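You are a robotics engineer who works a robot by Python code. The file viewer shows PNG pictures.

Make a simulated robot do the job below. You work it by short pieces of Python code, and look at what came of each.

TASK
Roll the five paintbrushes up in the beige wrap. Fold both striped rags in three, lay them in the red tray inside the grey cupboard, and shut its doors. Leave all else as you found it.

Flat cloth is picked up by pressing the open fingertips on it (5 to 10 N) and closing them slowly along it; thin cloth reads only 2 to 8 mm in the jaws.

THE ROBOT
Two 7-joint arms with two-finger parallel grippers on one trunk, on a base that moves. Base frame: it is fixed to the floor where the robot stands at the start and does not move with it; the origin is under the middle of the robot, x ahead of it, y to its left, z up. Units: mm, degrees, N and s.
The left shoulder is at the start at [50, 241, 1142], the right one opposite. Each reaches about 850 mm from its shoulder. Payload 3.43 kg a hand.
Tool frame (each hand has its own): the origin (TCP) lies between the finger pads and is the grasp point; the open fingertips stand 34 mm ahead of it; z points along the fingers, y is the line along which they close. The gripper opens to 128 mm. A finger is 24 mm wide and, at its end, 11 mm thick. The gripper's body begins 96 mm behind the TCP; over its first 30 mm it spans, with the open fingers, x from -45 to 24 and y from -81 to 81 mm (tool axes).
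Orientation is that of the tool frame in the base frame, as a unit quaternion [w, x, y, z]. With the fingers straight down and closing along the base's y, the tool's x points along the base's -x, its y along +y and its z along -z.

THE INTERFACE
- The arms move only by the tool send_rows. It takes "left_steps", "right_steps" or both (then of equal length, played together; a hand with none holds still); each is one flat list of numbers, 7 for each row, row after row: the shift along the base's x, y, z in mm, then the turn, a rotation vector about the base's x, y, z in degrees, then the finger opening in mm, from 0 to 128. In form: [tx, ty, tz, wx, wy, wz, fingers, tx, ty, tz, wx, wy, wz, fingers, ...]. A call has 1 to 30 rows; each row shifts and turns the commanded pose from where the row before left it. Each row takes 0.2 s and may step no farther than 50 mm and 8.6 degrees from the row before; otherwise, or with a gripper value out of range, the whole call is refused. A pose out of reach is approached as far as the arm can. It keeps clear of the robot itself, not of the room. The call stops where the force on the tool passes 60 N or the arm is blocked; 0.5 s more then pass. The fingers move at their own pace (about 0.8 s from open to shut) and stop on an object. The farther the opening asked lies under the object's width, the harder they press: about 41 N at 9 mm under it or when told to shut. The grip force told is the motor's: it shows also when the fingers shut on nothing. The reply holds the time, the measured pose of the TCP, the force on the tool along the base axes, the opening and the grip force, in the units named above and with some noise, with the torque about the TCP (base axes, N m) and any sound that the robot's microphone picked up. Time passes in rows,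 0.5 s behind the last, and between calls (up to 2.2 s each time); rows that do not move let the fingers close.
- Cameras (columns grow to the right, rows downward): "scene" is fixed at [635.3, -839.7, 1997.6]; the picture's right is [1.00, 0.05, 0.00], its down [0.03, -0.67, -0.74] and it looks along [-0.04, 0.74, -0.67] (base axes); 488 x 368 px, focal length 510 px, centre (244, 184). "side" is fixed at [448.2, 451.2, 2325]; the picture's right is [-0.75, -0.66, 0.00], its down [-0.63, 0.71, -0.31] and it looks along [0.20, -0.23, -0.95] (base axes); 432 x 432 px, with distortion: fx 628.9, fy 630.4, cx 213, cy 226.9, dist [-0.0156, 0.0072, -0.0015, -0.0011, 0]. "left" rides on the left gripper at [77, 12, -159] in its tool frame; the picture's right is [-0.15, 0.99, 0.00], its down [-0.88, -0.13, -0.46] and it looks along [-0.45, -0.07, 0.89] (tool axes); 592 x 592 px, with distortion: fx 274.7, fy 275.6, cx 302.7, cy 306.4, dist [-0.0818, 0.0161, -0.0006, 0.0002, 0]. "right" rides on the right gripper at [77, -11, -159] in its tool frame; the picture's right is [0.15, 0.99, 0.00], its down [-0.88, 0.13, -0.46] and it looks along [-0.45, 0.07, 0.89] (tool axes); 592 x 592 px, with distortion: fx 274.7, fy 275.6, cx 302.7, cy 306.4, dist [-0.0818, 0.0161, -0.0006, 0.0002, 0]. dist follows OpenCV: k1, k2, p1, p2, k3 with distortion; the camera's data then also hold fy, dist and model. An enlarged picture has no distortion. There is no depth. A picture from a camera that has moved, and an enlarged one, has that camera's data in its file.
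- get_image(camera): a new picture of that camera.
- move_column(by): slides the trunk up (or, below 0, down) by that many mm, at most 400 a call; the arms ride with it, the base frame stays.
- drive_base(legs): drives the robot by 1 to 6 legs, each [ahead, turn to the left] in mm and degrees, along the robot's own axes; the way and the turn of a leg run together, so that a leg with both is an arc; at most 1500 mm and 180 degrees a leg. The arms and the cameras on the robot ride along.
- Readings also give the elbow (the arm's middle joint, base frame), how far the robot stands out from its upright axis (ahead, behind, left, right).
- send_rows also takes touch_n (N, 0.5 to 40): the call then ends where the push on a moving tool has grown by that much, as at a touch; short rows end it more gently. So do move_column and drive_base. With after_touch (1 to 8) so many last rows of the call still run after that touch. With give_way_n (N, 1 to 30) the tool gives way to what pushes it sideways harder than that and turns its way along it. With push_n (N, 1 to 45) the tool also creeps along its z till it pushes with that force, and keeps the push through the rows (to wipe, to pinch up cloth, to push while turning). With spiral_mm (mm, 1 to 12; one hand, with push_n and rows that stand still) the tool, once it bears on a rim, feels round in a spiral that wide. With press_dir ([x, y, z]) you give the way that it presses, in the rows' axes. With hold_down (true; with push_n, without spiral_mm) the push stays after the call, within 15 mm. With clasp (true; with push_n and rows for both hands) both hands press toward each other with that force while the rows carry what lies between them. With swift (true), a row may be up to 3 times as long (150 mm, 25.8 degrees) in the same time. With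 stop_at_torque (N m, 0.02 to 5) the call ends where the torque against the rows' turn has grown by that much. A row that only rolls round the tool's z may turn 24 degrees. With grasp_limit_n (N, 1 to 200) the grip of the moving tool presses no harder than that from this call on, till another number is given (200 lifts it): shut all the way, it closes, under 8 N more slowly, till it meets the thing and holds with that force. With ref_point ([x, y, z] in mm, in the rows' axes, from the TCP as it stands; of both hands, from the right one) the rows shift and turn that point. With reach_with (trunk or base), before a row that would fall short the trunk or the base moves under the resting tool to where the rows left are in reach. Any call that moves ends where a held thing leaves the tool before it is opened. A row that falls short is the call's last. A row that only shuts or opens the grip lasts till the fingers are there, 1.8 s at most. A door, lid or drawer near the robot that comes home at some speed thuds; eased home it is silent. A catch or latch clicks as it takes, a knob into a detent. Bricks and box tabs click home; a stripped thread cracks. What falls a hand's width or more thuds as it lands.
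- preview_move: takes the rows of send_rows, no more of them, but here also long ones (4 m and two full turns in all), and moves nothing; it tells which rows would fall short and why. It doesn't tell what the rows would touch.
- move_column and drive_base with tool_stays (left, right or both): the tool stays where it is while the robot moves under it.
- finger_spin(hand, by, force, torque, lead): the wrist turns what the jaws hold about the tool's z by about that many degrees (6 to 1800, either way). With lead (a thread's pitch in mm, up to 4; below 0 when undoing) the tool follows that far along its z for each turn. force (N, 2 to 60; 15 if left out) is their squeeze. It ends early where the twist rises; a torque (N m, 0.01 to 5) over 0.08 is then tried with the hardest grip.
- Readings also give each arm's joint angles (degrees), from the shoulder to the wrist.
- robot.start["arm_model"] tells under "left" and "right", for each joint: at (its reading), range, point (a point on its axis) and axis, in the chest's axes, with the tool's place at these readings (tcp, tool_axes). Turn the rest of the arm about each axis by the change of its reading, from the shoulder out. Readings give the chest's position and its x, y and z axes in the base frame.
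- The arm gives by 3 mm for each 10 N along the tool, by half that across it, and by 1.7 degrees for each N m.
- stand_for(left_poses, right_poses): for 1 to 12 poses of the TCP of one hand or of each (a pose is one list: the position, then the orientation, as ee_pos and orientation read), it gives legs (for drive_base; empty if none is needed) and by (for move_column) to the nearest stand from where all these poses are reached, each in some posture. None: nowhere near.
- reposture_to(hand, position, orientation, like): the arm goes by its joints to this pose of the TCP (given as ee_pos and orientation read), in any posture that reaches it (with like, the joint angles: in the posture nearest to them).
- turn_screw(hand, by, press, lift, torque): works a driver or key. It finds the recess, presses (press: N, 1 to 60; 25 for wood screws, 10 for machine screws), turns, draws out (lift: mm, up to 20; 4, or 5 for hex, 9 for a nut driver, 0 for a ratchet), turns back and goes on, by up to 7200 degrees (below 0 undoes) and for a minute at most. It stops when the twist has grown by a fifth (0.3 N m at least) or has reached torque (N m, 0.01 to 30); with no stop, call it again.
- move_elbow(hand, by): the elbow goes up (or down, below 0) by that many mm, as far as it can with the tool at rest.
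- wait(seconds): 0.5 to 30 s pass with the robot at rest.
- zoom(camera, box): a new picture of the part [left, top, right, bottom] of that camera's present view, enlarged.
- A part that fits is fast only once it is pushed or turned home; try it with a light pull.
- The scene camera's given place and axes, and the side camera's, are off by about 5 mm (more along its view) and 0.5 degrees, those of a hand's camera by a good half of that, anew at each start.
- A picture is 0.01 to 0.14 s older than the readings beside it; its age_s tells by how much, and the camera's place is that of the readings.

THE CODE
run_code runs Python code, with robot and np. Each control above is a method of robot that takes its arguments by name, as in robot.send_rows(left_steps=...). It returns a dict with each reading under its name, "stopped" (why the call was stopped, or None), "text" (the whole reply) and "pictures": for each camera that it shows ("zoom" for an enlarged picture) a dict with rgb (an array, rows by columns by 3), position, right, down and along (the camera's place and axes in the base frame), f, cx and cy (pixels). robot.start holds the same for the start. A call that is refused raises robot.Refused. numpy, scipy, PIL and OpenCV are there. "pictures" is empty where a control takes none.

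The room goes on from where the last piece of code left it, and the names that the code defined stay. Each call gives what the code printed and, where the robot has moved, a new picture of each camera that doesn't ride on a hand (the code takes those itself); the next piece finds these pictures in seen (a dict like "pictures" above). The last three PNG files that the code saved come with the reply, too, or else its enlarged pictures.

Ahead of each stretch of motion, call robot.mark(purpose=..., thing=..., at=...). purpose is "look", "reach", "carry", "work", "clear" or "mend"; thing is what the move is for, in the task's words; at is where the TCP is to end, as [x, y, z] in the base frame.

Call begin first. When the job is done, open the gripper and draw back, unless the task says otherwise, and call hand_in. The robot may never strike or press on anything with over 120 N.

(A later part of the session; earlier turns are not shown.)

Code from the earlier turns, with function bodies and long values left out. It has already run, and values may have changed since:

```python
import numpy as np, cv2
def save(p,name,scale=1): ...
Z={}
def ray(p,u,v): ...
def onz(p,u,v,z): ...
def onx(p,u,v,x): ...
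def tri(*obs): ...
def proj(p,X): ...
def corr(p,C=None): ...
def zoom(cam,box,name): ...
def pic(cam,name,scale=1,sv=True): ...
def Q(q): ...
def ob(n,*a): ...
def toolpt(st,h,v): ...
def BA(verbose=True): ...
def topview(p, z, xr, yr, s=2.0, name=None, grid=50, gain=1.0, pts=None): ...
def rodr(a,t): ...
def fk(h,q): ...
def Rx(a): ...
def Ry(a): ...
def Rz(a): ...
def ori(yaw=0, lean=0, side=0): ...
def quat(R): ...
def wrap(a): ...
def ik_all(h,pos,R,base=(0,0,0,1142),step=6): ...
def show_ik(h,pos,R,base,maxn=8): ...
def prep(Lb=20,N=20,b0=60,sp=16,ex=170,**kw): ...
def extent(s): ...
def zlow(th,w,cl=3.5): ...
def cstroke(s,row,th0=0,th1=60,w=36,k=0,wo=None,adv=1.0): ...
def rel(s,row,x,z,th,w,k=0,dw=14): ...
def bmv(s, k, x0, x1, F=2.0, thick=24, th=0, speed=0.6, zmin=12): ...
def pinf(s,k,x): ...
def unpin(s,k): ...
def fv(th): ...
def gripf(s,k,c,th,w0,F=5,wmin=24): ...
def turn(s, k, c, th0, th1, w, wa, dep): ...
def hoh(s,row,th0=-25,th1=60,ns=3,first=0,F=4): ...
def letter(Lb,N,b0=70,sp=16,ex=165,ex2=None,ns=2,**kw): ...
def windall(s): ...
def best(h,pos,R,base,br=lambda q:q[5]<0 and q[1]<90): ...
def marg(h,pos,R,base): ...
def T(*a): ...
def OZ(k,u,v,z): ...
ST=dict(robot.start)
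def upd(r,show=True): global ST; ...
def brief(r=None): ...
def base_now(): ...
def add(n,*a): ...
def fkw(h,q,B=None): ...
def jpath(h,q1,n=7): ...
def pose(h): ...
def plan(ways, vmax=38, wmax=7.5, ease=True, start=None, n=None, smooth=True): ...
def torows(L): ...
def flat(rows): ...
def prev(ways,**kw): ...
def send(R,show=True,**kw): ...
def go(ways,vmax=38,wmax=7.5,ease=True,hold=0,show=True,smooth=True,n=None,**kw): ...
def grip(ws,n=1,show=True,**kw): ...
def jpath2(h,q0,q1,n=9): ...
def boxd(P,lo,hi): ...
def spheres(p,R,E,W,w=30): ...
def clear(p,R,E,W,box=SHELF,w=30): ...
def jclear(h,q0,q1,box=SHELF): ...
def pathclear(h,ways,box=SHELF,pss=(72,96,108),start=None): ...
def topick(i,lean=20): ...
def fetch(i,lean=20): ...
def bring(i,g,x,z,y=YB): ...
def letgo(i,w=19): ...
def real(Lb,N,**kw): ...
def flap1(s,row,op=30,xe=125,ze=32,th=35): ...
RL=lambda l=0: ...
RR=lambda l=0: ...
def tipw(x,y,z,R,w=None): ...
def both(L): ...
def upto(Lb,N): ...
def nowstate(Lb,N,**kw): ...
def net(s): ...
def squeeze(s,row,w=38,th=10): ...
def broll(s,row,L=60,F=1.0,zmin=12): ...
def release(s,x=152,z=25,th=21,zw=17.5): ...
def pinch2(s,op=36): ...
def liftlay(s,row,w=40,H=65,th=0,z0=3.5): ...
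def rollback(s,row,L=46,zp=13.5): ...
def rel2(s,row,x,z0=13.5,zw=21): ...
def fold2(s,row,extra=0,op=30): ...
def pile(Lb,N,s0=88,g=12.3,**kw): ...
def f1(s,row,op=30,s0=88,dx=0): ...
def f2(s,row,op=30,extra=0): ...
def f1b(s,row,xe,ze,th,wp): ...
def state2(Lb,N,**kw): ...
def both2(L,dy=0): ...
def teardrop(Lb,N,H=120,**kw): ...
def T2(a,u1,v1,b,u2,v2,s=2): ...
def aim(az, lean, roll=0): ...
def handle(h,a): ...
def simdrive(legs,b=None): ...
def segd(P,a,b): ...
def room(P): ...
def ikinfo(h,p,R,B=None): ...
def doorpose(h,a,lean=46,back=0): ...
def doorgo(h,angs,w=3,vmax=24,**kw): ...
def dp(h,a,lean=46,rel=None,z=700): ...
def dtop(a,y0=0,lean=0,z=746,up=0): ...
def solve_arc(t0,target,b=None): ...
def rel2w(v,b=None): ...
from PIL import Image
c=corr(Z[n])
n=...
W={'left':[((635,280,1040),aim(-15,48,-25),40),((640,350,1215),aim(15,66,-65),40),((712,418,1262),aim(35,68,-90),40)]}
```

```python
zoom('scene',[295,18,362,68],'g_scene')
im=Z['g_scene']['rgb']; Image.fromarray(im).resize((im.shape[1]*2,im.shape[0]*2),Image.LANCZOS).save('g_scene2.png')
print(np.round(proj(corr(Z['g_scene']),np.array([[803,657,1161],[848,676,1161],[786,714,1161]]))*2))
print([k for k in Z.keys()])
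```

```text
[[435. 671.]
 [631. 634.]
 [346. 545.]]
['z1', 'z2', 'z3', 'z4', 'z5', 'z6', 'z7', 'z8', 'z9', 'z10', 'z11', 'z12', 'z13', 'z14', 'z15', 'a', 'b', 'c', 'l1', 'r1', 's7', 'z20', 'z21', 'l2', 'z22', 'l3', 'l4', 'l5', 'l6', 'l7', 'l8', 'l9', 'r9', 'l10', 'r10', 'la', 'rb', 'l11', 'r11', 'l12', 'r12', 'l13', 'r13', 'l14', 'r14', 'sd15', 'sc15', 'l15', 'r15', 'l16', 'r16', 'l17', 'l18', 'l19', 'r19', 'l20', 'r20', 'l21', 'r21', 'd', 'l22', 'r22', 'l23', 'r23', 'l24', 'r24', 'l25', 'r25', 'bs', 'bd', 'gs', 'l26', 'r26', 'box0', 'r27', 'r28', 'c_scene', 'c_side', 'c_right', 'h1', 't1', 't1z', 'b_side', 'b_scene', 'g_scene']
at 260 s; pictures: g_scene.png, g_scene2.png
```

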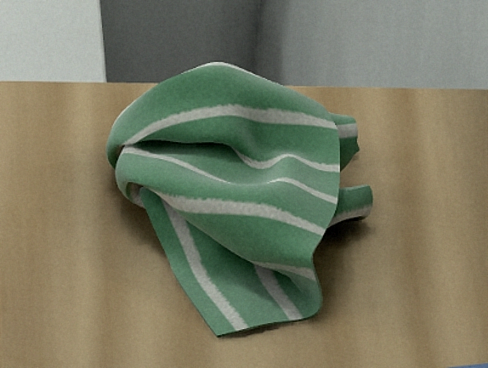

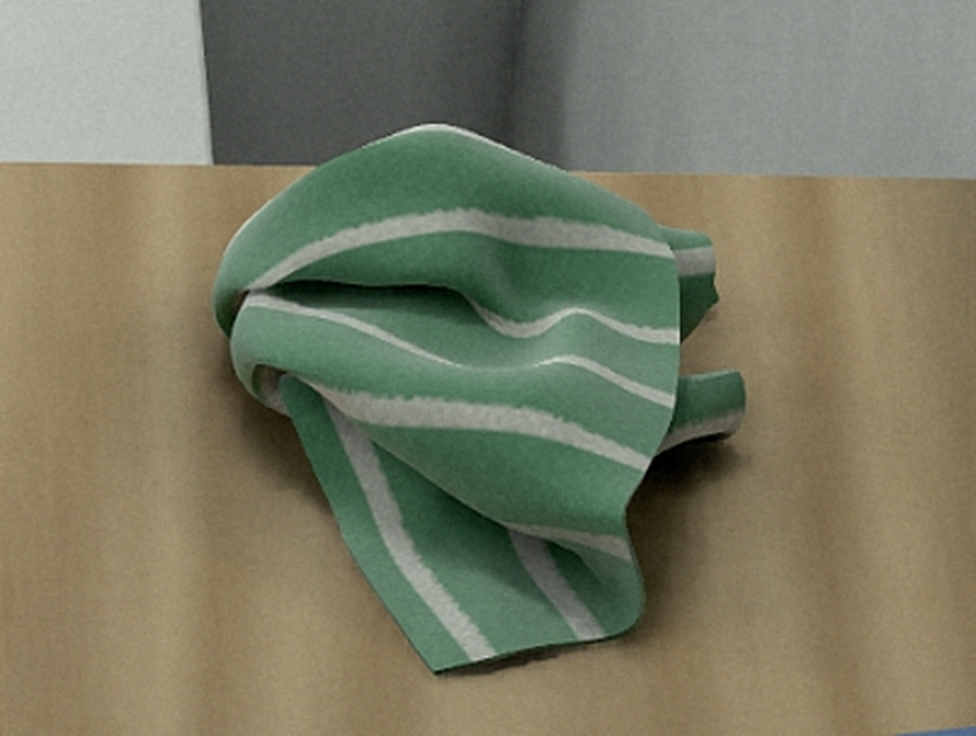

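```python
print(tipw(803,657,1159,ori(-25,15),40)[0], tipw(803,657,1159,ori(-25,0),40)[0], tipw(803,657,1159,ori(-25,30),40)[0])
for l in (0,15,25,35):
    R=ori(-25,l); p=np.array([808,668,1159])-R[:,2]*34
    print(l,ikinfo('left',p,R))
W={'left':[((640,235,1080),ori(-40,22),40),((645,260,1240),ori(-35,25),40),((700,430,1300),ori(-30,25),40),((785,660,1285),ori(-25,20),40)]}
prev(W); print(pathclear('left',W['left']))
for w in W['left']: print(ikinfo('left',np.array(w[0],float),w[1]))
```

```text
[ 794.2  657.  1191.8] [ 803.  657. 1193.] [ 786.   657.  1188.4]
0 (-138, [137, 23, 101, 55, -142, -93, -64], 'm', 21, 'W', [808, 668, 1429], 'E', [570, 487, 1398])
15 (-126, [134, 12, 89, 79, -121, -82, -82], 'm', 32, 'W', [738, 668, 1420], 'E', [557, 428, 1404])
25 (-114, [126, 8, 80, 92, -102, -84, -94], 'm', 30, 'W', [694, 668, 1404], 'E', [570, 395, 1377])
35 (-108, [120, 6, 75, 103, -87, -86, -104], 'm', 28, 'W', [653, 668, 1380], 'E', [579, 378, 1354])
preview 21 rows: left hand would fall short: row 16, 17, 18, 19, 20, 21 (row 16: joint 1, 6 at its end (1 is at the shoulder); short by 21.0 mm and 1.0 degrees; another posture of the arm reaches the last pose; with reach_with the robot looks for a place from which the rows are in reach)
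25.32228353607259
(114, [130, 41, -116, 118, 96, -85, 66], 'm', 25, 'W', [552, 235, 1299], 'E', [601, 527, 1348])
(120, [153, 38, -119, 105, 113, -94, 54], 'm', 17, 'W', [545, 260, 1454], 'E', [538, 558, 1418])
(84, [162, 62, -116, 101, 104, -114, 35], 'm', 1, 'W', [600, 430, 1514], 'E', [534, 670, 1345])
(-132, [144, 8, 87, 73, -127, -87, -76], 'm', 25, 'W', [704, 660, 1507], 'E', [515, 435, 1443])
at 260 s; pictures: scene, side
```

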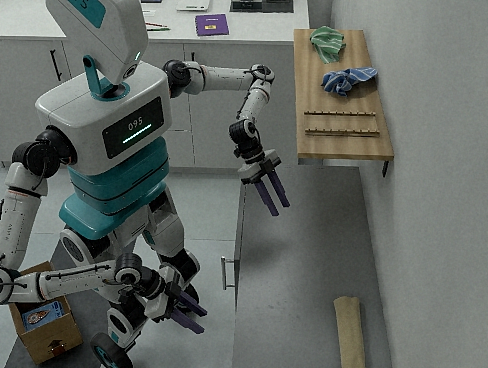

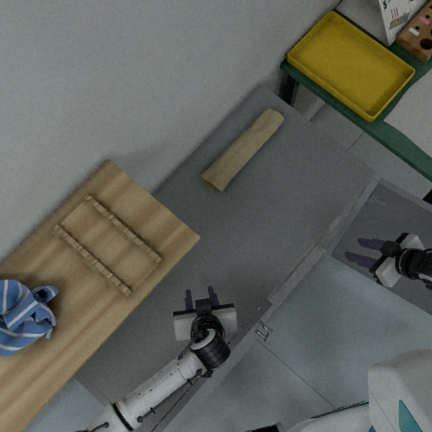

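```python
def bq(h,p,R,B,f=lambda q:q[5]<0 and q[1]<100):
    s=[x for x in ik_all(h,np.array(p,float),R,B) if f(x['q'])]
    if not s: return None
    b=max(s,key=lambda x:x['m']); return (int(b['m']),np.round(b['q']).astype(int).tolist(),np.round(b['E']).astype(int).tolist())
fl=lambda q:q[5]<0 and q[1]<100 and q[2]<20
for hd in (-20,-10,0,10):
  for zc in (1196,1229):
    B=(154.5,316,hd,zc)
    for l in (15,25,35):
        R=aim(-25,l); p=np.array([808,668,1159])-R[:,2]*34
        print(hd,zc,l,bq('left',p,R,B,fl),'| hover',bq('left',p+[-15,0,70],R,B,fl))
```

```text
-20 1196 15 (19, [144, 64, -128, 63, 106, -96, -10], [469, 747, 1310]) | hover (11, [149, 57, -129, 54, 110, -103, -13], [467, 727, 1346])
-20 1196 25 (23, [146, 75, -121, 76, 100, -91, -6], [443, 782, 1270]) | hover (14, [155, 68, -126, 68, 104, -97, -8], [442, 767, 1311])
-20 1196 35 (27, [120, 86, -87, 86, 93, -88, -4], [424, 802, 1218]) | hover (17, [136, 80, -94, 80, 94, -97, -4], [437, 791, 1249])
-20 1229 15 (19, [135, 69, -116, 68, 100, -96, -8], [471, 759, 1311]) | hover (15, [150, 61, -131, 62, 109, -99, -10], [461, 743, 1362])
-20 1229 25 (26, [142, 79, -119, 80, 97, -88, -5], [439, 789, 1284]) | hover (16, [145, 74, -113, 74, 98, -98, -5], [446, 778, 1309])
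-20 1229 35 (38, [13, 96, 8, 89, 99, -77, -5], [400, 811, 1267]) | hover (20, [119, 84, -79, 85, 92, -95, -3], [431, 798, 1258])
-10 1196 15 (23, [130, 47, -122, 51, 115, -91, -15], [459, 726, 1332]) | hover (16, [137, 40, -130, 40, 123, -98, -20], [455, 697, 1369])
-10 1196 25 (30, [130, 59, -113, 66, 107, -84, -9], [427, 773, 1302]) | hover (23, [138, 54, -116, 59, 111, -91, -11], [424, 756, 1338])
-10 1196 35 (37, [130, 69, -110, 79, 104, -75, -6], [396, 805, 1273]) | hover (29, [134, 65, -104, 72, 104, -85, -6], [402, 794, 1296])
-10 1229 15 (25, [128, 50, -122, 57, 114, -87, -13], [455, 739, 1351]) | hover (19, [135, 46, -124, 50, 117, -95, -15], [450, 722, 1382])
-10 1229 25 (34, [126, 62, -111, 71, 105, -81, -8], [424, 783, 1318]) | hover (27, [136, 58, -116, 65, 110, -88, -9], [419, 770, 1354])
-10 1229 35 (40, [124, 72, -106, 82, 101, -72, -5], [392, 812, 1288]) | hover (32, [130, 69, -102, 78, 102, -82, -5], [396, 804, 1310])
0 1196 15 (23, [120, 25, -122, 28, 125, -92, -25], [458, 675, 1331]) | hover None
0 1196 25 (33, [123, 41, -114, 53, 117, -80, -15], [416, 745, 1325]) | hover (26, [129, 36, -115, 44, 120, -88, -18], [414, 723, 1355])
0 1196 35 (42, [118, 52, -102, 68, 108, -72, -10], [387, 791, 1290]) | hover (35, [127, 48, -105, 62, 112, -79, -11], [382, 776, 1326])
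0 1229 15 (27, [118, 31, -116, 38, 118, -88, -20], [452, 700, 1350]) | hover (18, [124, 25, -123, 26, 126, -96, -25], [451, 671, 1380])
0 1229 25 (36, [117, 44, -106, 58, 110, -79, -12], [416, 760, 1331]) | hover (31, [128, 40, -115, 52, 119, -84, -15], [407, 742, 1375])
0 1229 35 (46, [114, 55, -100, 72, 105, -69, -9], [384, 799, 1306]) | hover (39, [124, 52, -104, 67, 110, -76, -9], [378, 789, 1342])
10 1196 15 None | hover None
10 1196 25 (26, [109, 19, -86, 28, 100, -88, -24], [425, 694, 1296]) | hover None
10 1196 35 (44, [114, 34, -101, 52, 114, -71, -17], [379, 758, 1301]) | hover (38, [123, 30, -108, 45, 123, -76, -20], [371, 737, 1344])
10 1229 15 None | hover None
10 1229 25 (35, [112, 23, -105, 37, 116, -79, -22], [412, 713, 1334]) | hover (25, [116, 19, -99, 28, 113, -89, -24], [413, 691, 1359])
10 1229 35 (46, [111, 36, -100, 57, 112, -67, -15], [375, 769, 1319]) | hover (40, [118, 34, -102, 52, 116, -74, -16], [369, 758, 1353])
at 260 s; pictures: none, as the robot has not moved
```

```python
pr=rel2w((440,-220,930)); print(pr)
W={'left':[((645,250,1090),aim(-45,30),40),((648,255,1255),aim(-55,28),40)],'right':[(pr,aim(-15,35),40)]}
prev(W); print(pathclear('left',W['left']))
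```

```text
[ 388.7 -116.5  930. ]
Traceback (most recent call last):
  File "code127", line 3, in <module>
    prev(W); print(pathclear('left',W['left']))
    ~~~~^^^
  File "code25", line 36, in prev
    P=plan(ways,**kw);n=len(next(iter(P.values())))-1;k=int(np.ceil(n/30));idx=sorted(set(list(range(0,n+1,k))+[n]))
  File "code25", line 18, in plan
    d[i]=max(d[i],np.linalg.norm(L[i+1][0]-L[i][0])/vm[i],np.degrees(Rot.from_matrix(L[i+1][1]@L[i][1].T).magnitude())/wmax,0.3)
                                 ~^^^^^
IndexError: list index out of range
at 260 s; pictures: none, as the robot has not moved
```

```python
p0=pose('right')[0]
W={'left':[((645,250,1090),aim(-45,30),40),((648,255,1255),aim(-55,28),40)],'right':[((p0+pr)/2,aim(-9,36),40),(pr,aim(-15,35),40)]}
prev(W); print(pathclear('left',W['left']))
print(bq('left',W['left'][-1][0],W['left'][-1][1],base_now(),fl))
```

```text
preview 10 rows: every row is in reach
18.862360456804026
(25, [139, 57, -97, 108, 111, -90, 34], [578, 618, 1335])
at 260 s; pictures: scene, side
```

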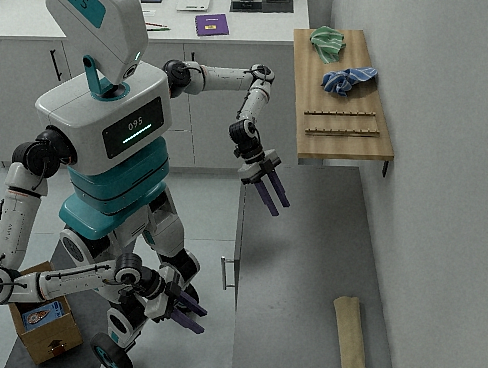

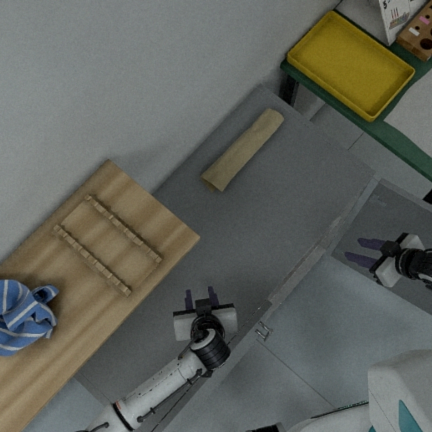

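```python
W={'left':[((634,245,1090),aim(-43,28),40),((636,250,1262),aim(-52,28),40)],'right':[((p0+pr)/2,aim(-9,36),40),(pr,aim(-15,35),40)]}
robot.mark(purpose='reach',thing='green striped rag',at=[808,668,1190])
r=go(W)
if r['stopped'] is None and pose('left')[0][2]>1240:
    r=robot.drive_base(legs=[[0,35]]); upd(r); print(r['stopped'])
    pic('left','g1',1.5)
```

```text
left [635.5, 249.0, 1262.3] F [-2.0, 1.0, 0.1] w 39.4 g 0.0 q [116, 52, -65, 108, 101, -106, 44] E [619.0, 571.0, 1293.0]
right [388.6, -116.7, 930.0] F [1.1, -1.9, -1.6] w 39.8 g 0.0 q [27, 61, -36, 134, 46, -75, 37] E [-22.0, -175.0, 1060.0]
base [154.5, 316.1, -35.0] chest [156.9, 317.7, 1196.2] t 262.8
left [583.7, 545.1, 1261.9] F [-2.4, 1.7, 0.2] w 39.4 g 0.0 q [115, 52, -65, 108, 101, -106, 44] E [380.0, 796.0, 1291.0]
right [600.0, 104.0, 929.4] F [2.7, -0.9, -0.1] w 39.8 g 0.0 q [26, 61, -36, 134, 46, -75, 37] E [303.0, -186.0, 1059.0]
base [153.4, 317.6, 1.1] chest [156.9, 317.9, 1196.2] t 265.1
None
at 265 s; pictures: scene, side, g1.png
```

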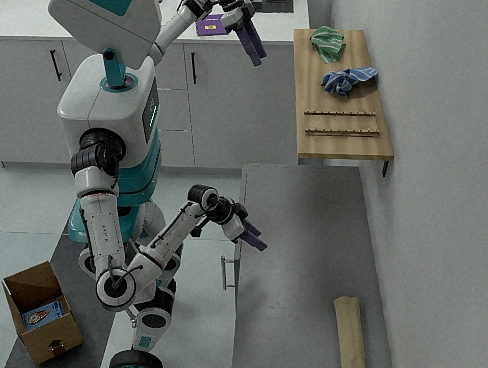

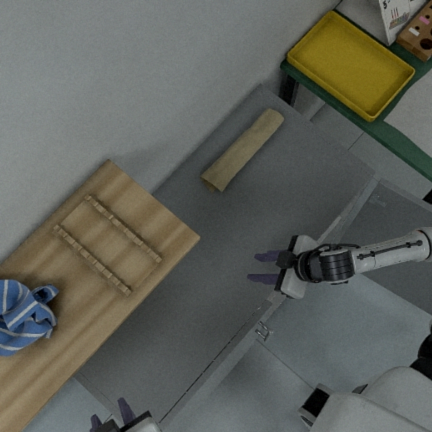

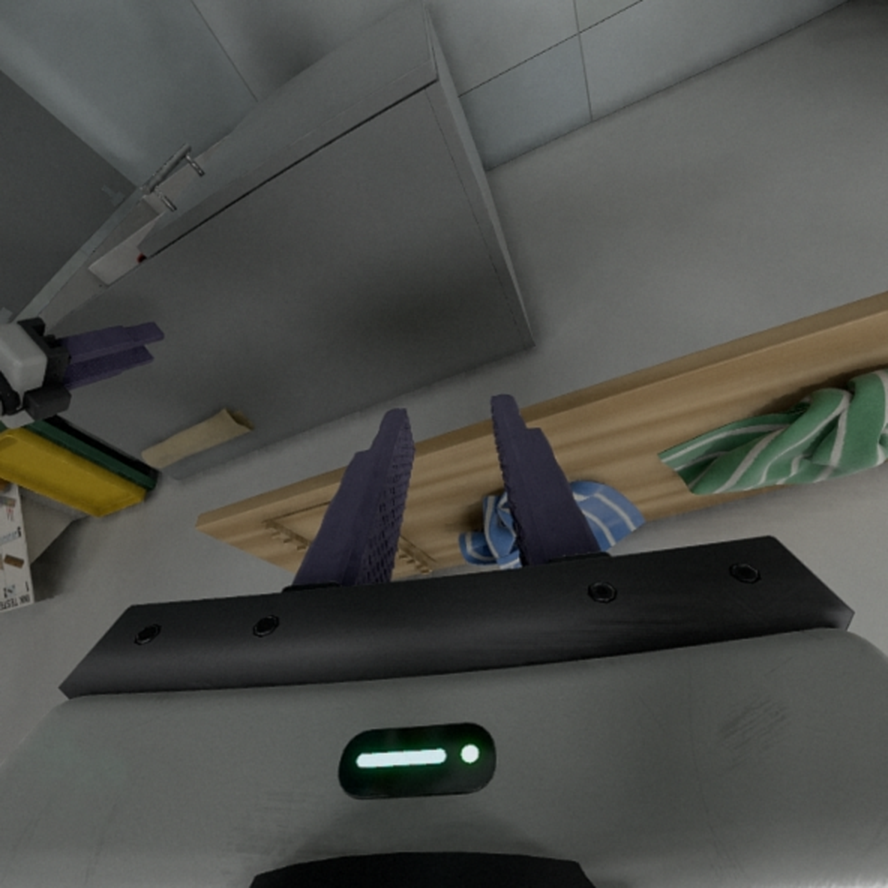

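```python
print(T(('g1',660/1.5,456/1.5),('g_scene',435/2,672/2)))
R=aim(-25,25)
ph=np.array([795,660,1205])-R[:,2]*34
W={'left':[((690,610,1265),aim(-22,27),42),(ph,R,44)]}
prev(W)
robot.mark(purpose='reach',thing='green striped rag',at=[795,674,1192])
r=go(W)
pic('left','g2',1,sv=False)
zoom('left',[200,130,440,370],'g2z')
topview(corr(Z['g2']),1160,(740,900),(600,780),s=4,name='g2top.png',grid=20)
```

```text
(array([ 804.1,  660.9, 1160.9]), [2.1, 2.1])
preview 8 rows: every row is in reach
left [781.1, 665.9, 1235.9] F [-1.3, 0.1, 0.3] w 42.5 g 0.0 q [109, 37, -71, 50, 87, -99, -12] E [440.0, 738.0, 1288.0]
right [600.1, 104.2, 929.5] F [2.3, -0.9, 0.3] w 39.8 g 0.1 q [26, 61, -36, 134, 46, -75, 37] E [303.0, -186.0, 1060.0]
base [153.3, 317.6, 1.2] chest [156.8, 317.8, 1196.8] t 267.2
at 267 s; pictures: scene, side, g2z.png, g2top.png.png
```

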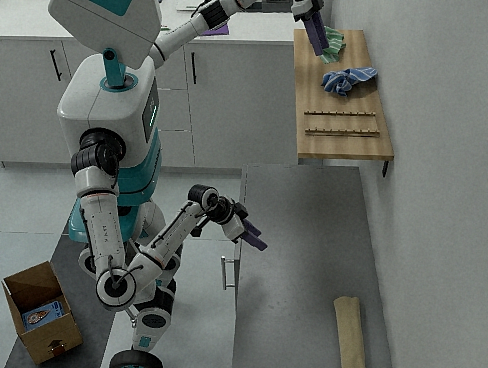

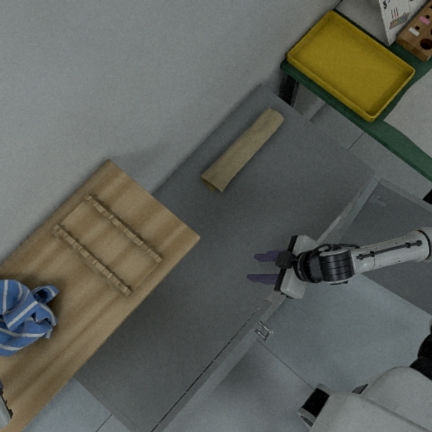

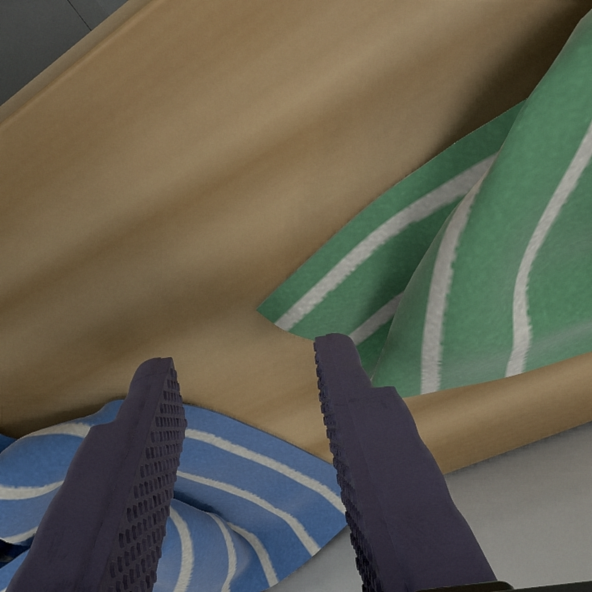

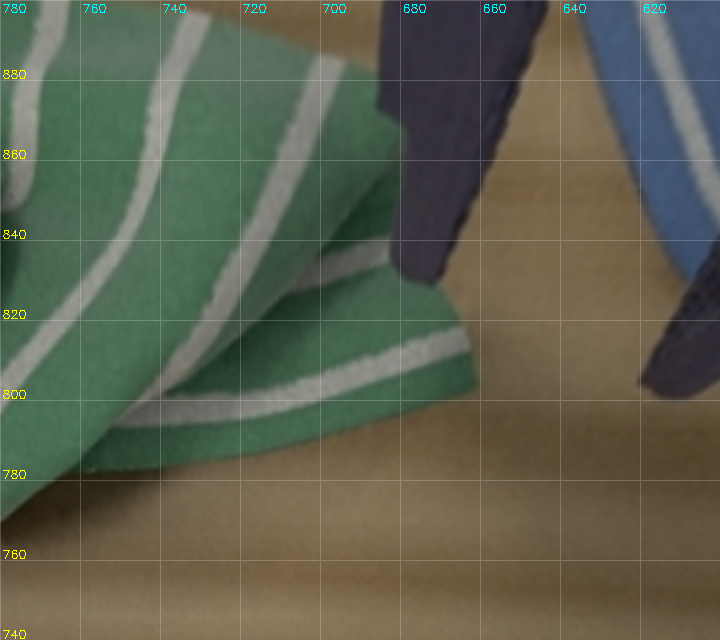

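```python
def curve(pts,n=200):
    pts=np.array(pts,float); d=np.r_[0,np.cumsum(np.linalg.norm(np.diff(pts,axis=0),axis=1))]
    t=np.linspace(0,d[-1],n); return np.c_[np.interp(t,d,pts[:,0]),np.interp(t,d,pts[:,1])]
def match(n1,pt,n2,cv):
    best_=None
    for q in curve(cv,120):
        X,e=T((n1,pt[0],pt[1]),(n2,q[0],q[1]))
        if best_ is None or max(e)<best_[1]: best_=(X,max(e),q)
    return np.round(best_[0],1),round(best_[1],1),np.round(best_[2])
print('tip',T(('g2z',257,309),('g_scene',435/2,672/2)))
s3=[(430,393),(433,330),(442,265),(456,220),(478,180)]
for pt in [(628,548),(590,541),(550,534),(515,528)]:
    print(pt,match('g_scene',(pt[0]/2,pt[1]/2),'g2z',s3))
s1=[(282,325),(330,282),(380,235),(430,202),(490,167)]
for pt in [(484,655),(440,600),(400,540),(370,480)]:
    print('s1',pt,match('g_scene',(pt[0]/2,pt[1]/2),'g2z',s1))
s4=[(515,374),(520,300),(530,250),(560,190),(590,135)]
for pt in [(645,462),(580,435),(500,412),(400,408)]:
    print('s4',pt,match('g_scene',(pt[0]/2,pt[1]/2),'g2z',s4))
for z in (1165,1175,1185):
    print(z,[np.round(OZ('g2z',u,v,z))[:2].tolist() for u,v in [(375,378),(400,300),(425,250),(460,200)]], [np.round(OZ('g_scene',u/2,v/2,z))[:2].tolist() for u,v in [(590,560),(505,525),(440,485),(380,440)]])
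```

```text
tip (array([ 803.6,  659.4, 1159.8]), [0.5, 0.5])
(628, 548) (array([ 849.7,  710.7, 1163.6]), 0.1, array([433., 330.]))
(590, 541) (array([ 841.4,  715.1, 1162.7]), 0.0, array([436., 310.]))
(550, 534) (array([ 832.7,  719.6, 1161.8]), 0.0, array([439., 287.]))
(515, 528) (array([ 825.1,  723.5, 1161.1]), 0.1, array([442., 267.]))
s1 (484, 655) (array([ 816.9,  686.3, 1149.1]), 0.0, array([333., 279.]))
s1 (440, 600) (array([ 808.2,  708.3, 1150.7]), 0.1, array([378., 237.]))
s1 (400, 540) (array([ 797.5,  707.6, 1166. ]), 0.1, array([371., 243.]))
s1 (370, 480) (array([ 791. ,  725.3, 1171.4]), 0.0, array([418., 210.]))
s4 (645, 462) (array([ 855.1,  740.5, 1169.4]), 0.1, array([519., 314.]))
s4 (580, 435) (array([ 839.9,  743.9, 1174. ]), 0.0, array([522., 291.]))
s4 (500, 412) (array([ 821.8,  750.5, 1176. ]), 0.0, array([531., 249.]))
s4 (400, 408) (array([ 801.8,  776.3, 1163.6]), 0.6, array([590., 135.]))
1165 [[860.0, 682.0], [827.0, 706.0], [812.0, 721.0], [800.0, 737.0]] [[840.0, 702.0], [822.0, 717.0], [808.0, 736.0], [796.0, 757.0]]
1175 [[849.0, 684.0], [818.0, 708.0], [803.0, 722.0], [792.0, 737.0]] [[838.0, 683.0], [820.0, 699.0], [806.0, 717.0], [794.0, 738.0]]
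1185 [[838.0, 687.0], [809.0, 709.0], [795.0, 723.0], [785.0, 737.0]] [[835.0, 665.0], [818.0, 680.0], [804.0, 698.0], [792.0, 718.0]]
at 267 s; pictures: none, as the robot has not moved
```

```python
R=aim(-28,20); C=np.array([815.2,682,1165.5])
p=C-34*R[:,2]-7*R[:,0]
W={'left':[(p+[-4,-8,16],R,35),(p,R,35)]}
prev(W)
robot.mark(purpose='reach',thing='green striped rag',at=[float(v) for v in p])
r=go(W,vmax=20)
zoom('left',[230,190,380,340],'g3z')
```

```text
preview 3 rows: every row is in reach
left [811.2, 684.4, 1200.0] F [-2.6, -0.5, 1.4] w 34.7 g 0.0 q [109, 26, -73, 24, 84, -98, -29] E [469.0, 683.0, 1296.0]
right [600.2, 103.9, 929.5] F [1.5, -1.7, -0.2] w 39.8 g 0.1 q [26, 61, -36, 134, 46, -75, 37] E [303.0, -186.0, 1060.0]
base [153.4, 317.6, 1.2] chest [156.8, 317.6, 1196.8] t 268.5
at 268 s; pictures: scene, side, g3z.png
```

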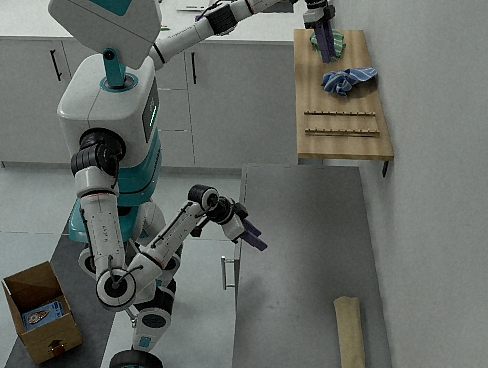

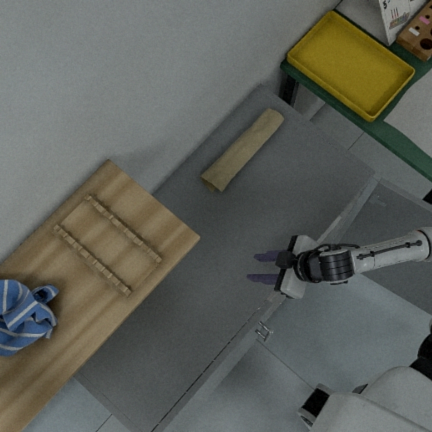

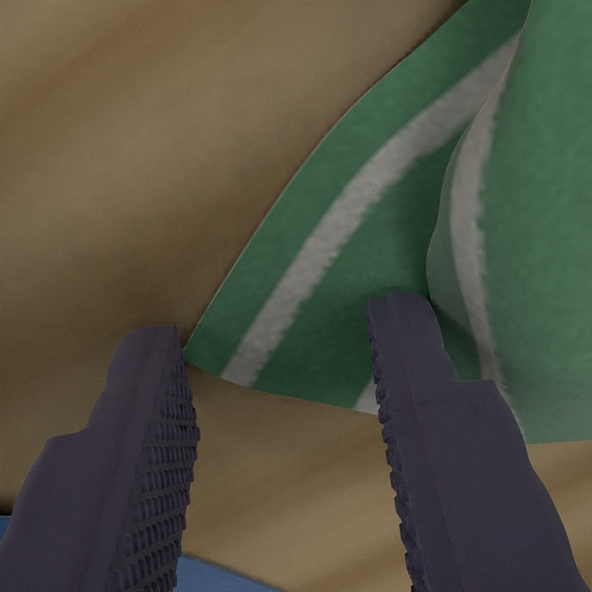

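```python
print(OZ('g3z',184,350,1160), OZ('g3z',238,381,1160), OZ('g2z',282,325,1160))
print(T(('g3z',238,381),('g2z',282,326)))
c=corr(Z['g3z'])
for sy in (-1,1):
    pts=np.array([toolpt(ST,'left',np.array([x,sy*17.3,34.])) for x in (10,7,0,-10)])
    print(np.round(pts,1).tolist(), np.round(proj(c,pts)).tolist())
topview(c,1160,(780,860),(630,730),s=8,name='g3top',grid=10)
```

```text
[ 810.6  662.8 1160. ] [ 823.8  666.  1160. ] [ 816.4  663.1 1160. ]
(array([ 846.7,  649. , 1126.7]), [1.6, 1.6])
[[805.1, 668.2, 1164.6], [807.6, 666.9, 1165.6], [813.4, 663.8, 1168.0], [821.7, 659.4, 1171.4]] [[187.0, 335.0], [190.0, 350.0], [197.0, 383.0], [206.0, 430.0]]
[[821.4, 698.8, 1164.7], [823.9, 697.4, 1165.7], [829.7, 694.3, 1168.1], [838.0, 689.9, 1171.5]] [[369.0, 310.0], [371.0, 325.0], [374.0, 360.0], [380.0, 407.0]]
at 268 s; pictures: g3top.png
```

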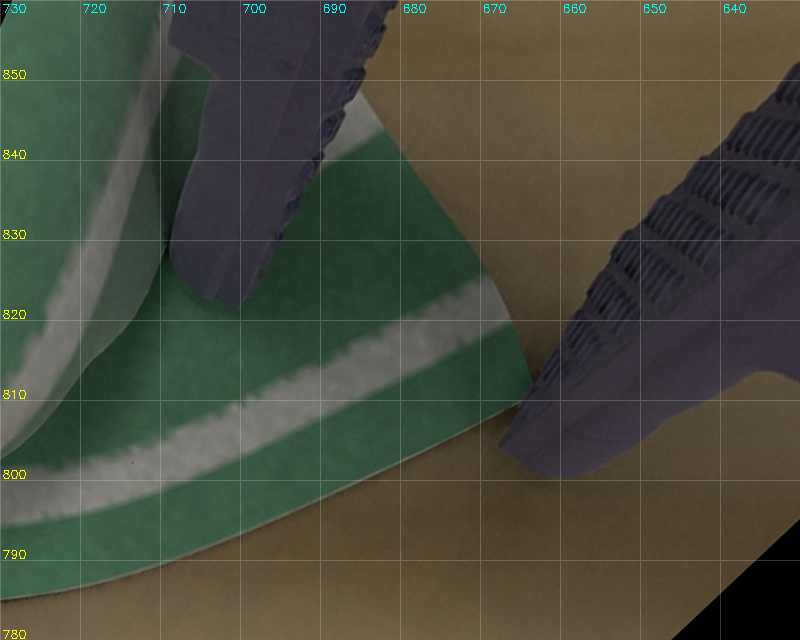

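```python
R=aim(-27,24); C=np.array([819.5,681.8,1163.0])
p=C-34*R[:,2]-9*R[:,0]
robot.mark(purpose='reach',thing='green striped rag',at=[float(v) for v in p])
r=go({'left':[(p,R,35)]},vmax=12,show=False)
rows=[[0,0,0,0,0,0,35]]*3+[[0,0,0,0,0,0,w] for w in (30,25,20,15,10,5,0,0,0)]
r=send({'left':rows},push_n=7,press_dir=[0,0,-1])
print(r['stopped'])
zoom('left',[230,190,380,340],'g4z')
```

```text
left [814.4, 684.5, 1197.0] F [-2.4, 1.5, 6.0] w 2.0 g 41.0 q [106, 31, -70, 34, 85, -96, -24] E [461.0, 710.0, 1281.0]
right [599.8, 103.9, 929.7] F [2.4, -1.0, -0.2] w 39.8 g 0.0 q [26, 61, -36, 134, 46, -75, 37] E [303.0, -186.0, 1060.0]
base [153.3, 317.6, 1.2] chest [156.3, 317.6, 1196.7] t 277.5
None
at 277 s; pictures: scene, side, g4z.png
```

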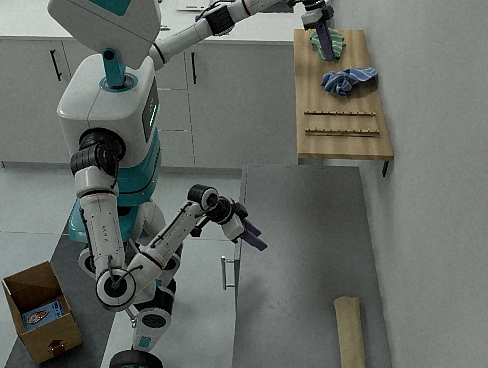

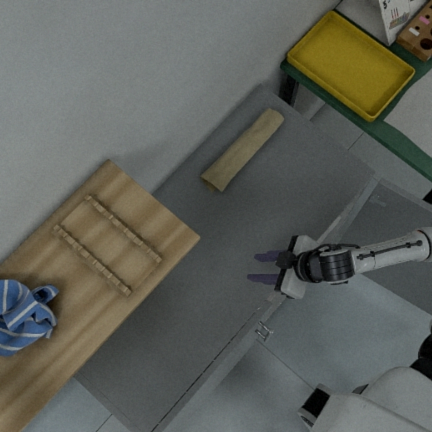

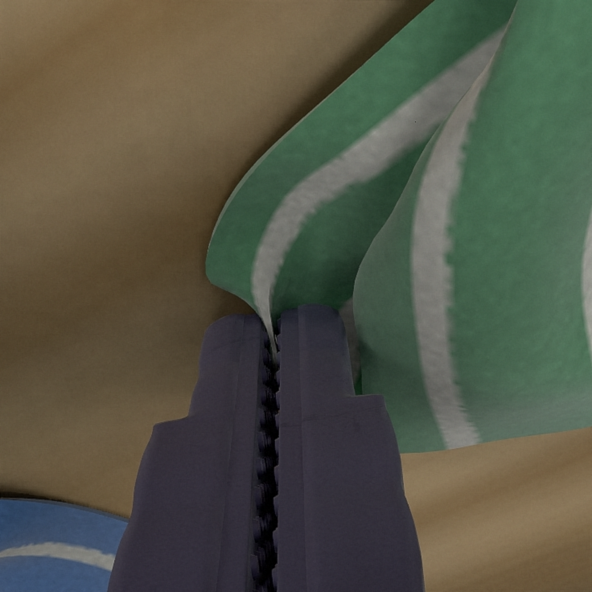

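```python
W={'left':[((800,690,1255),aim(-27,30),0),((715,690,1320),aim(-25,48,-25),0),((610,620,1335),aim(-28,66,-62),0),((575,500,1310),aim(-35,78,-90),0)]}
prev(W)
for w in W['left']: print(bq('left',w[0],w[1],base_now(),lambda q:q[5]<0 and q[1]<100))
W2={'left':[((800,690,1255),aim(-27,30),0),((720,690,1320),aim(-25,42,-20),0),((620,620,1335),aim(-28,50,-55),0),((580,470,1300),aim(-38,55,-90),0)]}
prev(W2)
for w in W2['left']: print(bq('left',w[0],w[1],base_now(),fl))
```

```text
preview 17 rows: every row is in reach
(30, [125, 34, -114, 37, 123, -84, -26], [418, 722, 1345])
(36, [127, 62, -88, 78, 106, -79, -29], [325, 826, 1296])
(28, [73, 68, -15, 115, 92, -83, -46], [313, 848, 1180])
(6, [60, 23, 8, 137, 64, -107, -70], [451, 689, 1071])
preview 17 rows: every row is in reach
(30, [125, 34, -114, 37, 123, -84, -26], [418, 722, 1345])
(32, [132, 56, -96, 71, 110, -83, -27], [337, 808, 1322])
(32, [129, 69, -80, 101, 107, -83, -43], [290, 844, 1281])
(22, [91, 50, -35, 122, 90, -91, -57], [400, 795, 1218])
at 277 s; pictures: scene, side
```

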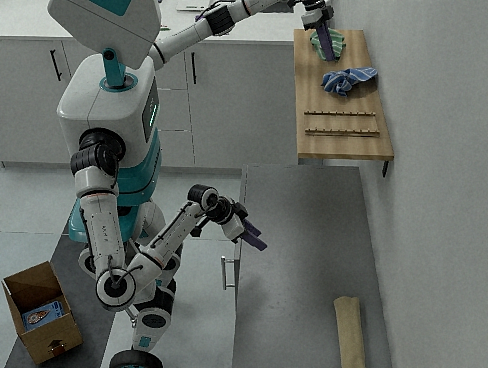

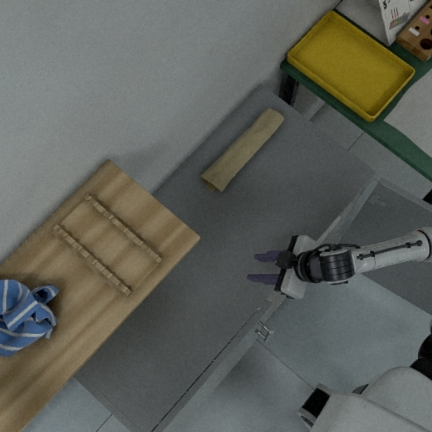

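```python
W={'left':[((800,690,1262),aim(-27,32),0),((715,700,1365),aim(-25,52,-25),0),((610,640,1395),aim(-28,68,-62),0),((580,500,1320),aim(-35,76,-90),0)]}
prev(W)
robot.mark(purpose='carry',thing='green striped rag',at=[580,500,1320])
r=go(W,vmax=30,hold=2); print(r['stopped'])
zoom('scene',[170,0,370,200],'g5s'); pic('left','g5l',1); pic('right','g5r',1)
```

```text
preview 17 rows: every row is in reach
left [579.8, 499.2, 1316.6] F [-2.0, 0.8, 1.1] w 2.0 g 41.0 q [96, 77, -51, 135, 86, -53, -54] E [277.0, 860.0, 1218.0]
right [600.2, 104.2, 929.6] F [1.6, -1.7, 0.2] w 39.8 g 0.0 q [26, 61, -36, 134, 46, -75, 37] E [304.0, -186.0, 1059.0]
base [153.3, 317.6, 1.2] chest [156.8, 317.8, 1196.3] t 281.7
None
at 283 s; pictures: scene, side, g5s.png, g5l.png, g5r.png
```

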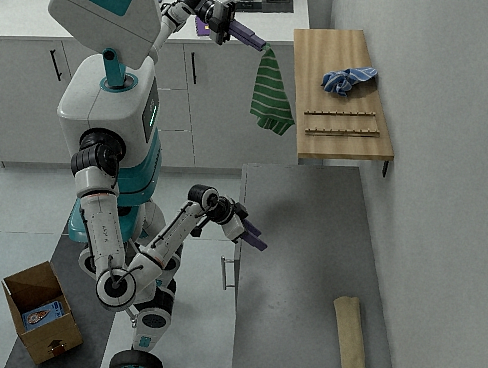

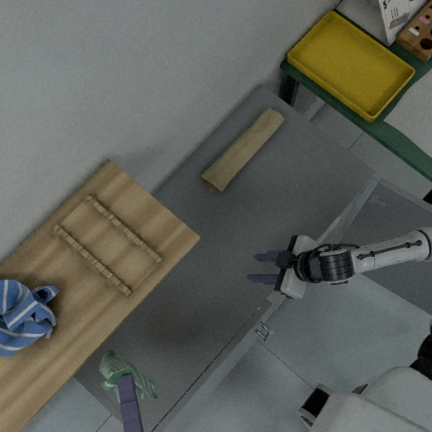

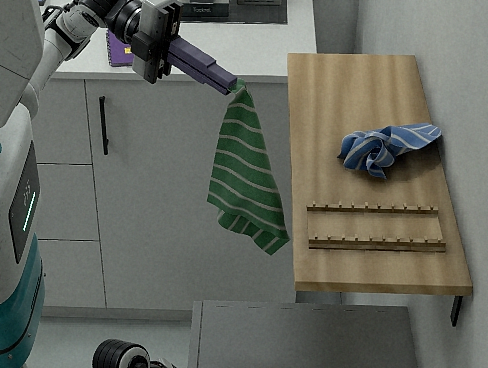

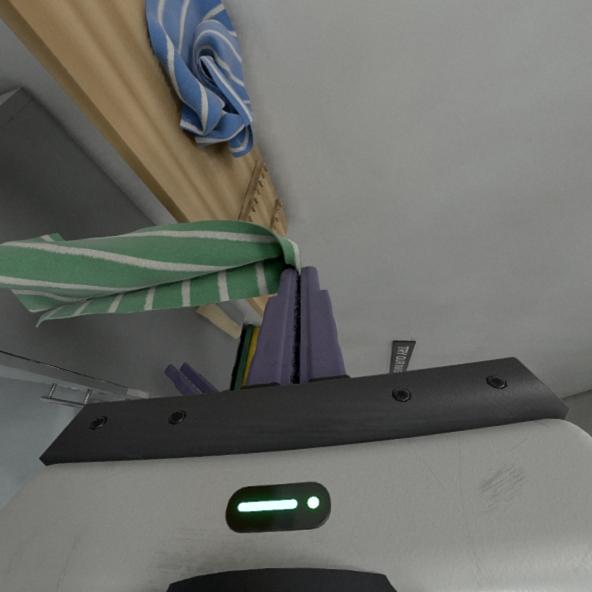

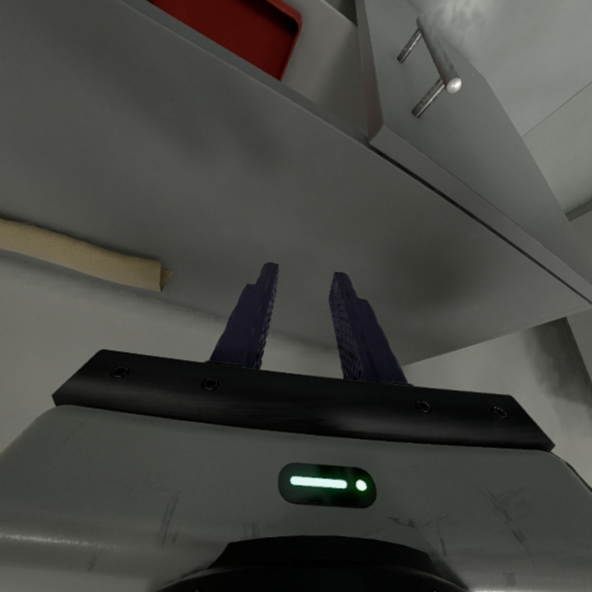

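```python
zoom('scene',[215,35,350,140],'g6s'); zoom('side',[90,340,170,420],'g6d'); zoom('left',[0,140,320,400],'g6l')
for n in ['g6s','g6d','g6l']:
    im=Z[n]['rgb'].astype(float); im=np.clip(255*(im/255)**0.7*1.15,0,255).astype(np.uint8)
    Image.fromarray(im).resize((im.shape[1]*2,im.shape[0]*2),Image.LANCZOS).save(n+'b.png')
```

```text
at 285 s; pictures: g6sb.png, g6db.png, g6lb.png
```

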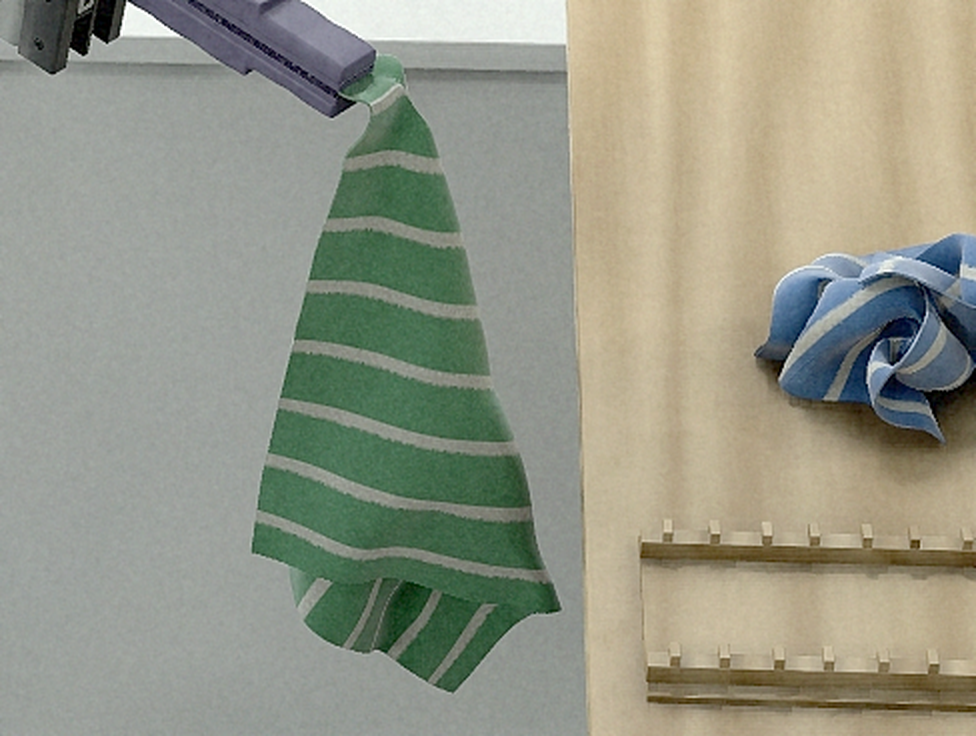

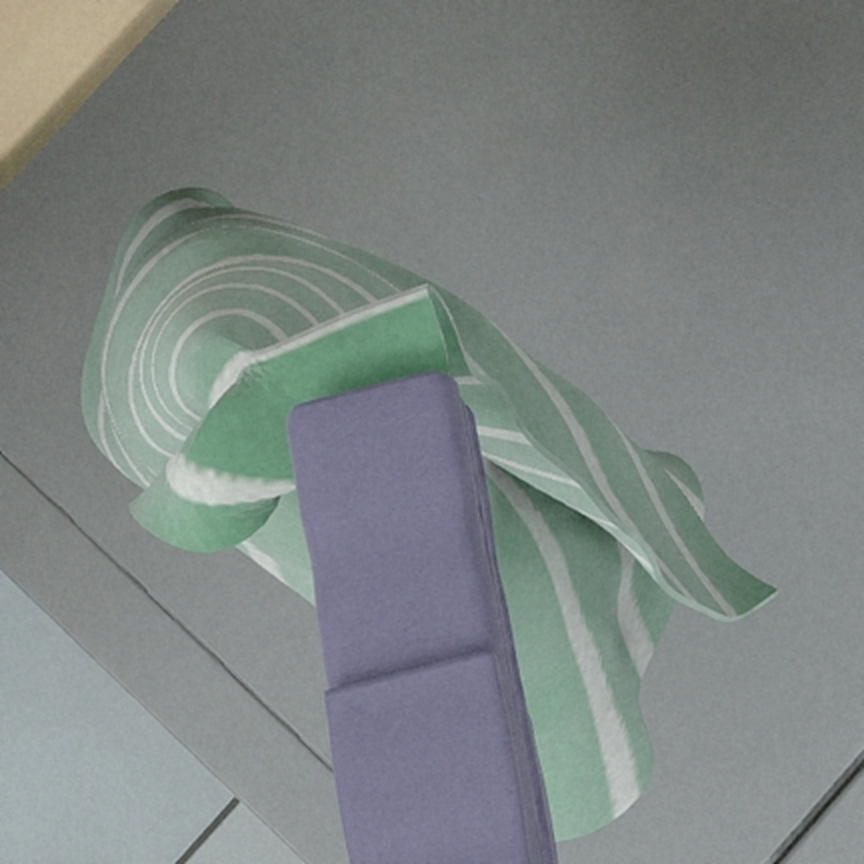

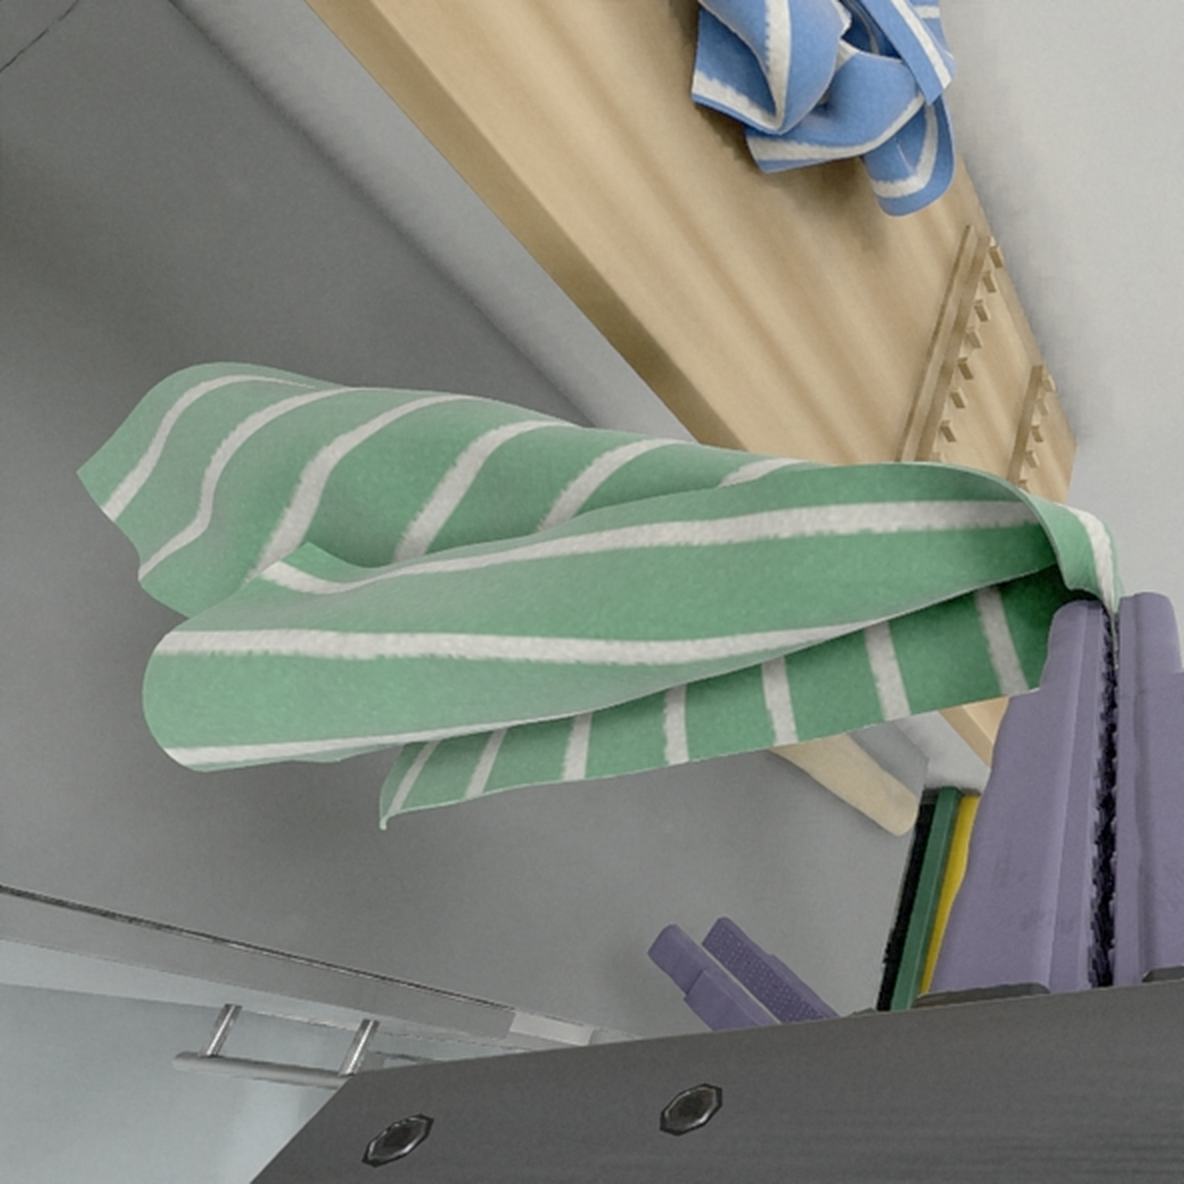

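```python
def T2(*a): 
    X,e=T(*[(n,u/2,v/2) for n,u,v in a]); return np.round(X,1),e
tip=toolpt(ST,'left',np.array([0,0,34.])); print('tip',tip)
B=T2(('g6s',252,552),('g6d',777,590),('g6l',383,829)); print('B',B,np.linalg.norm(B[0]-tip))
Cc=T2(('g6s',453,693),('g6l',77,472)); print('C',Cc,np.linalg.norm(Cc[0]-tip))
S=[T2(('g6s',*a),('g6l',*b)) for a,b in [((256,513),(394,810)),((266,459),(473,796)),((280,405),(574,778)),((294,347),(678,762)),((307,287),(786,742)),((324,225),(898,718)),((345,162),(1015,693))]]
print(S); print([round(float(np.linalg.norm(S[i][0]-S[i+1][0])),1) for i in range(6)])
c=corr(Z['g6l'])
o=c['position']; 
for z in (1040,1060,1080): print('D?',np.round(OZ('g6l',305/2,543/2,z)))
```

```text
tip [ 606.8  480.3 1308.4]
B (array([ 564.9,  463.1, 1091.7]), [0.3, 0.5, 0.4]) 221.36389472822967
C (array([657.7, 519.1, 975.3]), [0.6, 0.6]) 339.1617733221617
[(array([ 566.8,  472. , 1106.1]), [0.6, 0.6]), (array([ 571. ,  473.3, 1133.4]), [0.5, 0.5]), (array([ 577.2,  471.6, 1162.2]), [0.6, 0.6]), (array([ 582.8,  470.3, 1191.8]), [0.3, 0.3]), (array([ 588.4,  469.7, 1221.4]), [0.7, 0.7]), (array([ 595. ,  469.4, 1250.8]), [0.6, 0.6]), (array([ 602.7,  468.4, 1280. ]), [0.0, 0.0])]
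[27.7, 29.5, 30.2, 30.1, 30.1, 30.2]
D? [ 649.  490. 1040.]
D? [ 640.  500. 1060.]
D? [ 631.  509. 1080.]
at 285 s; pictures: none, as the robot has not moved
```

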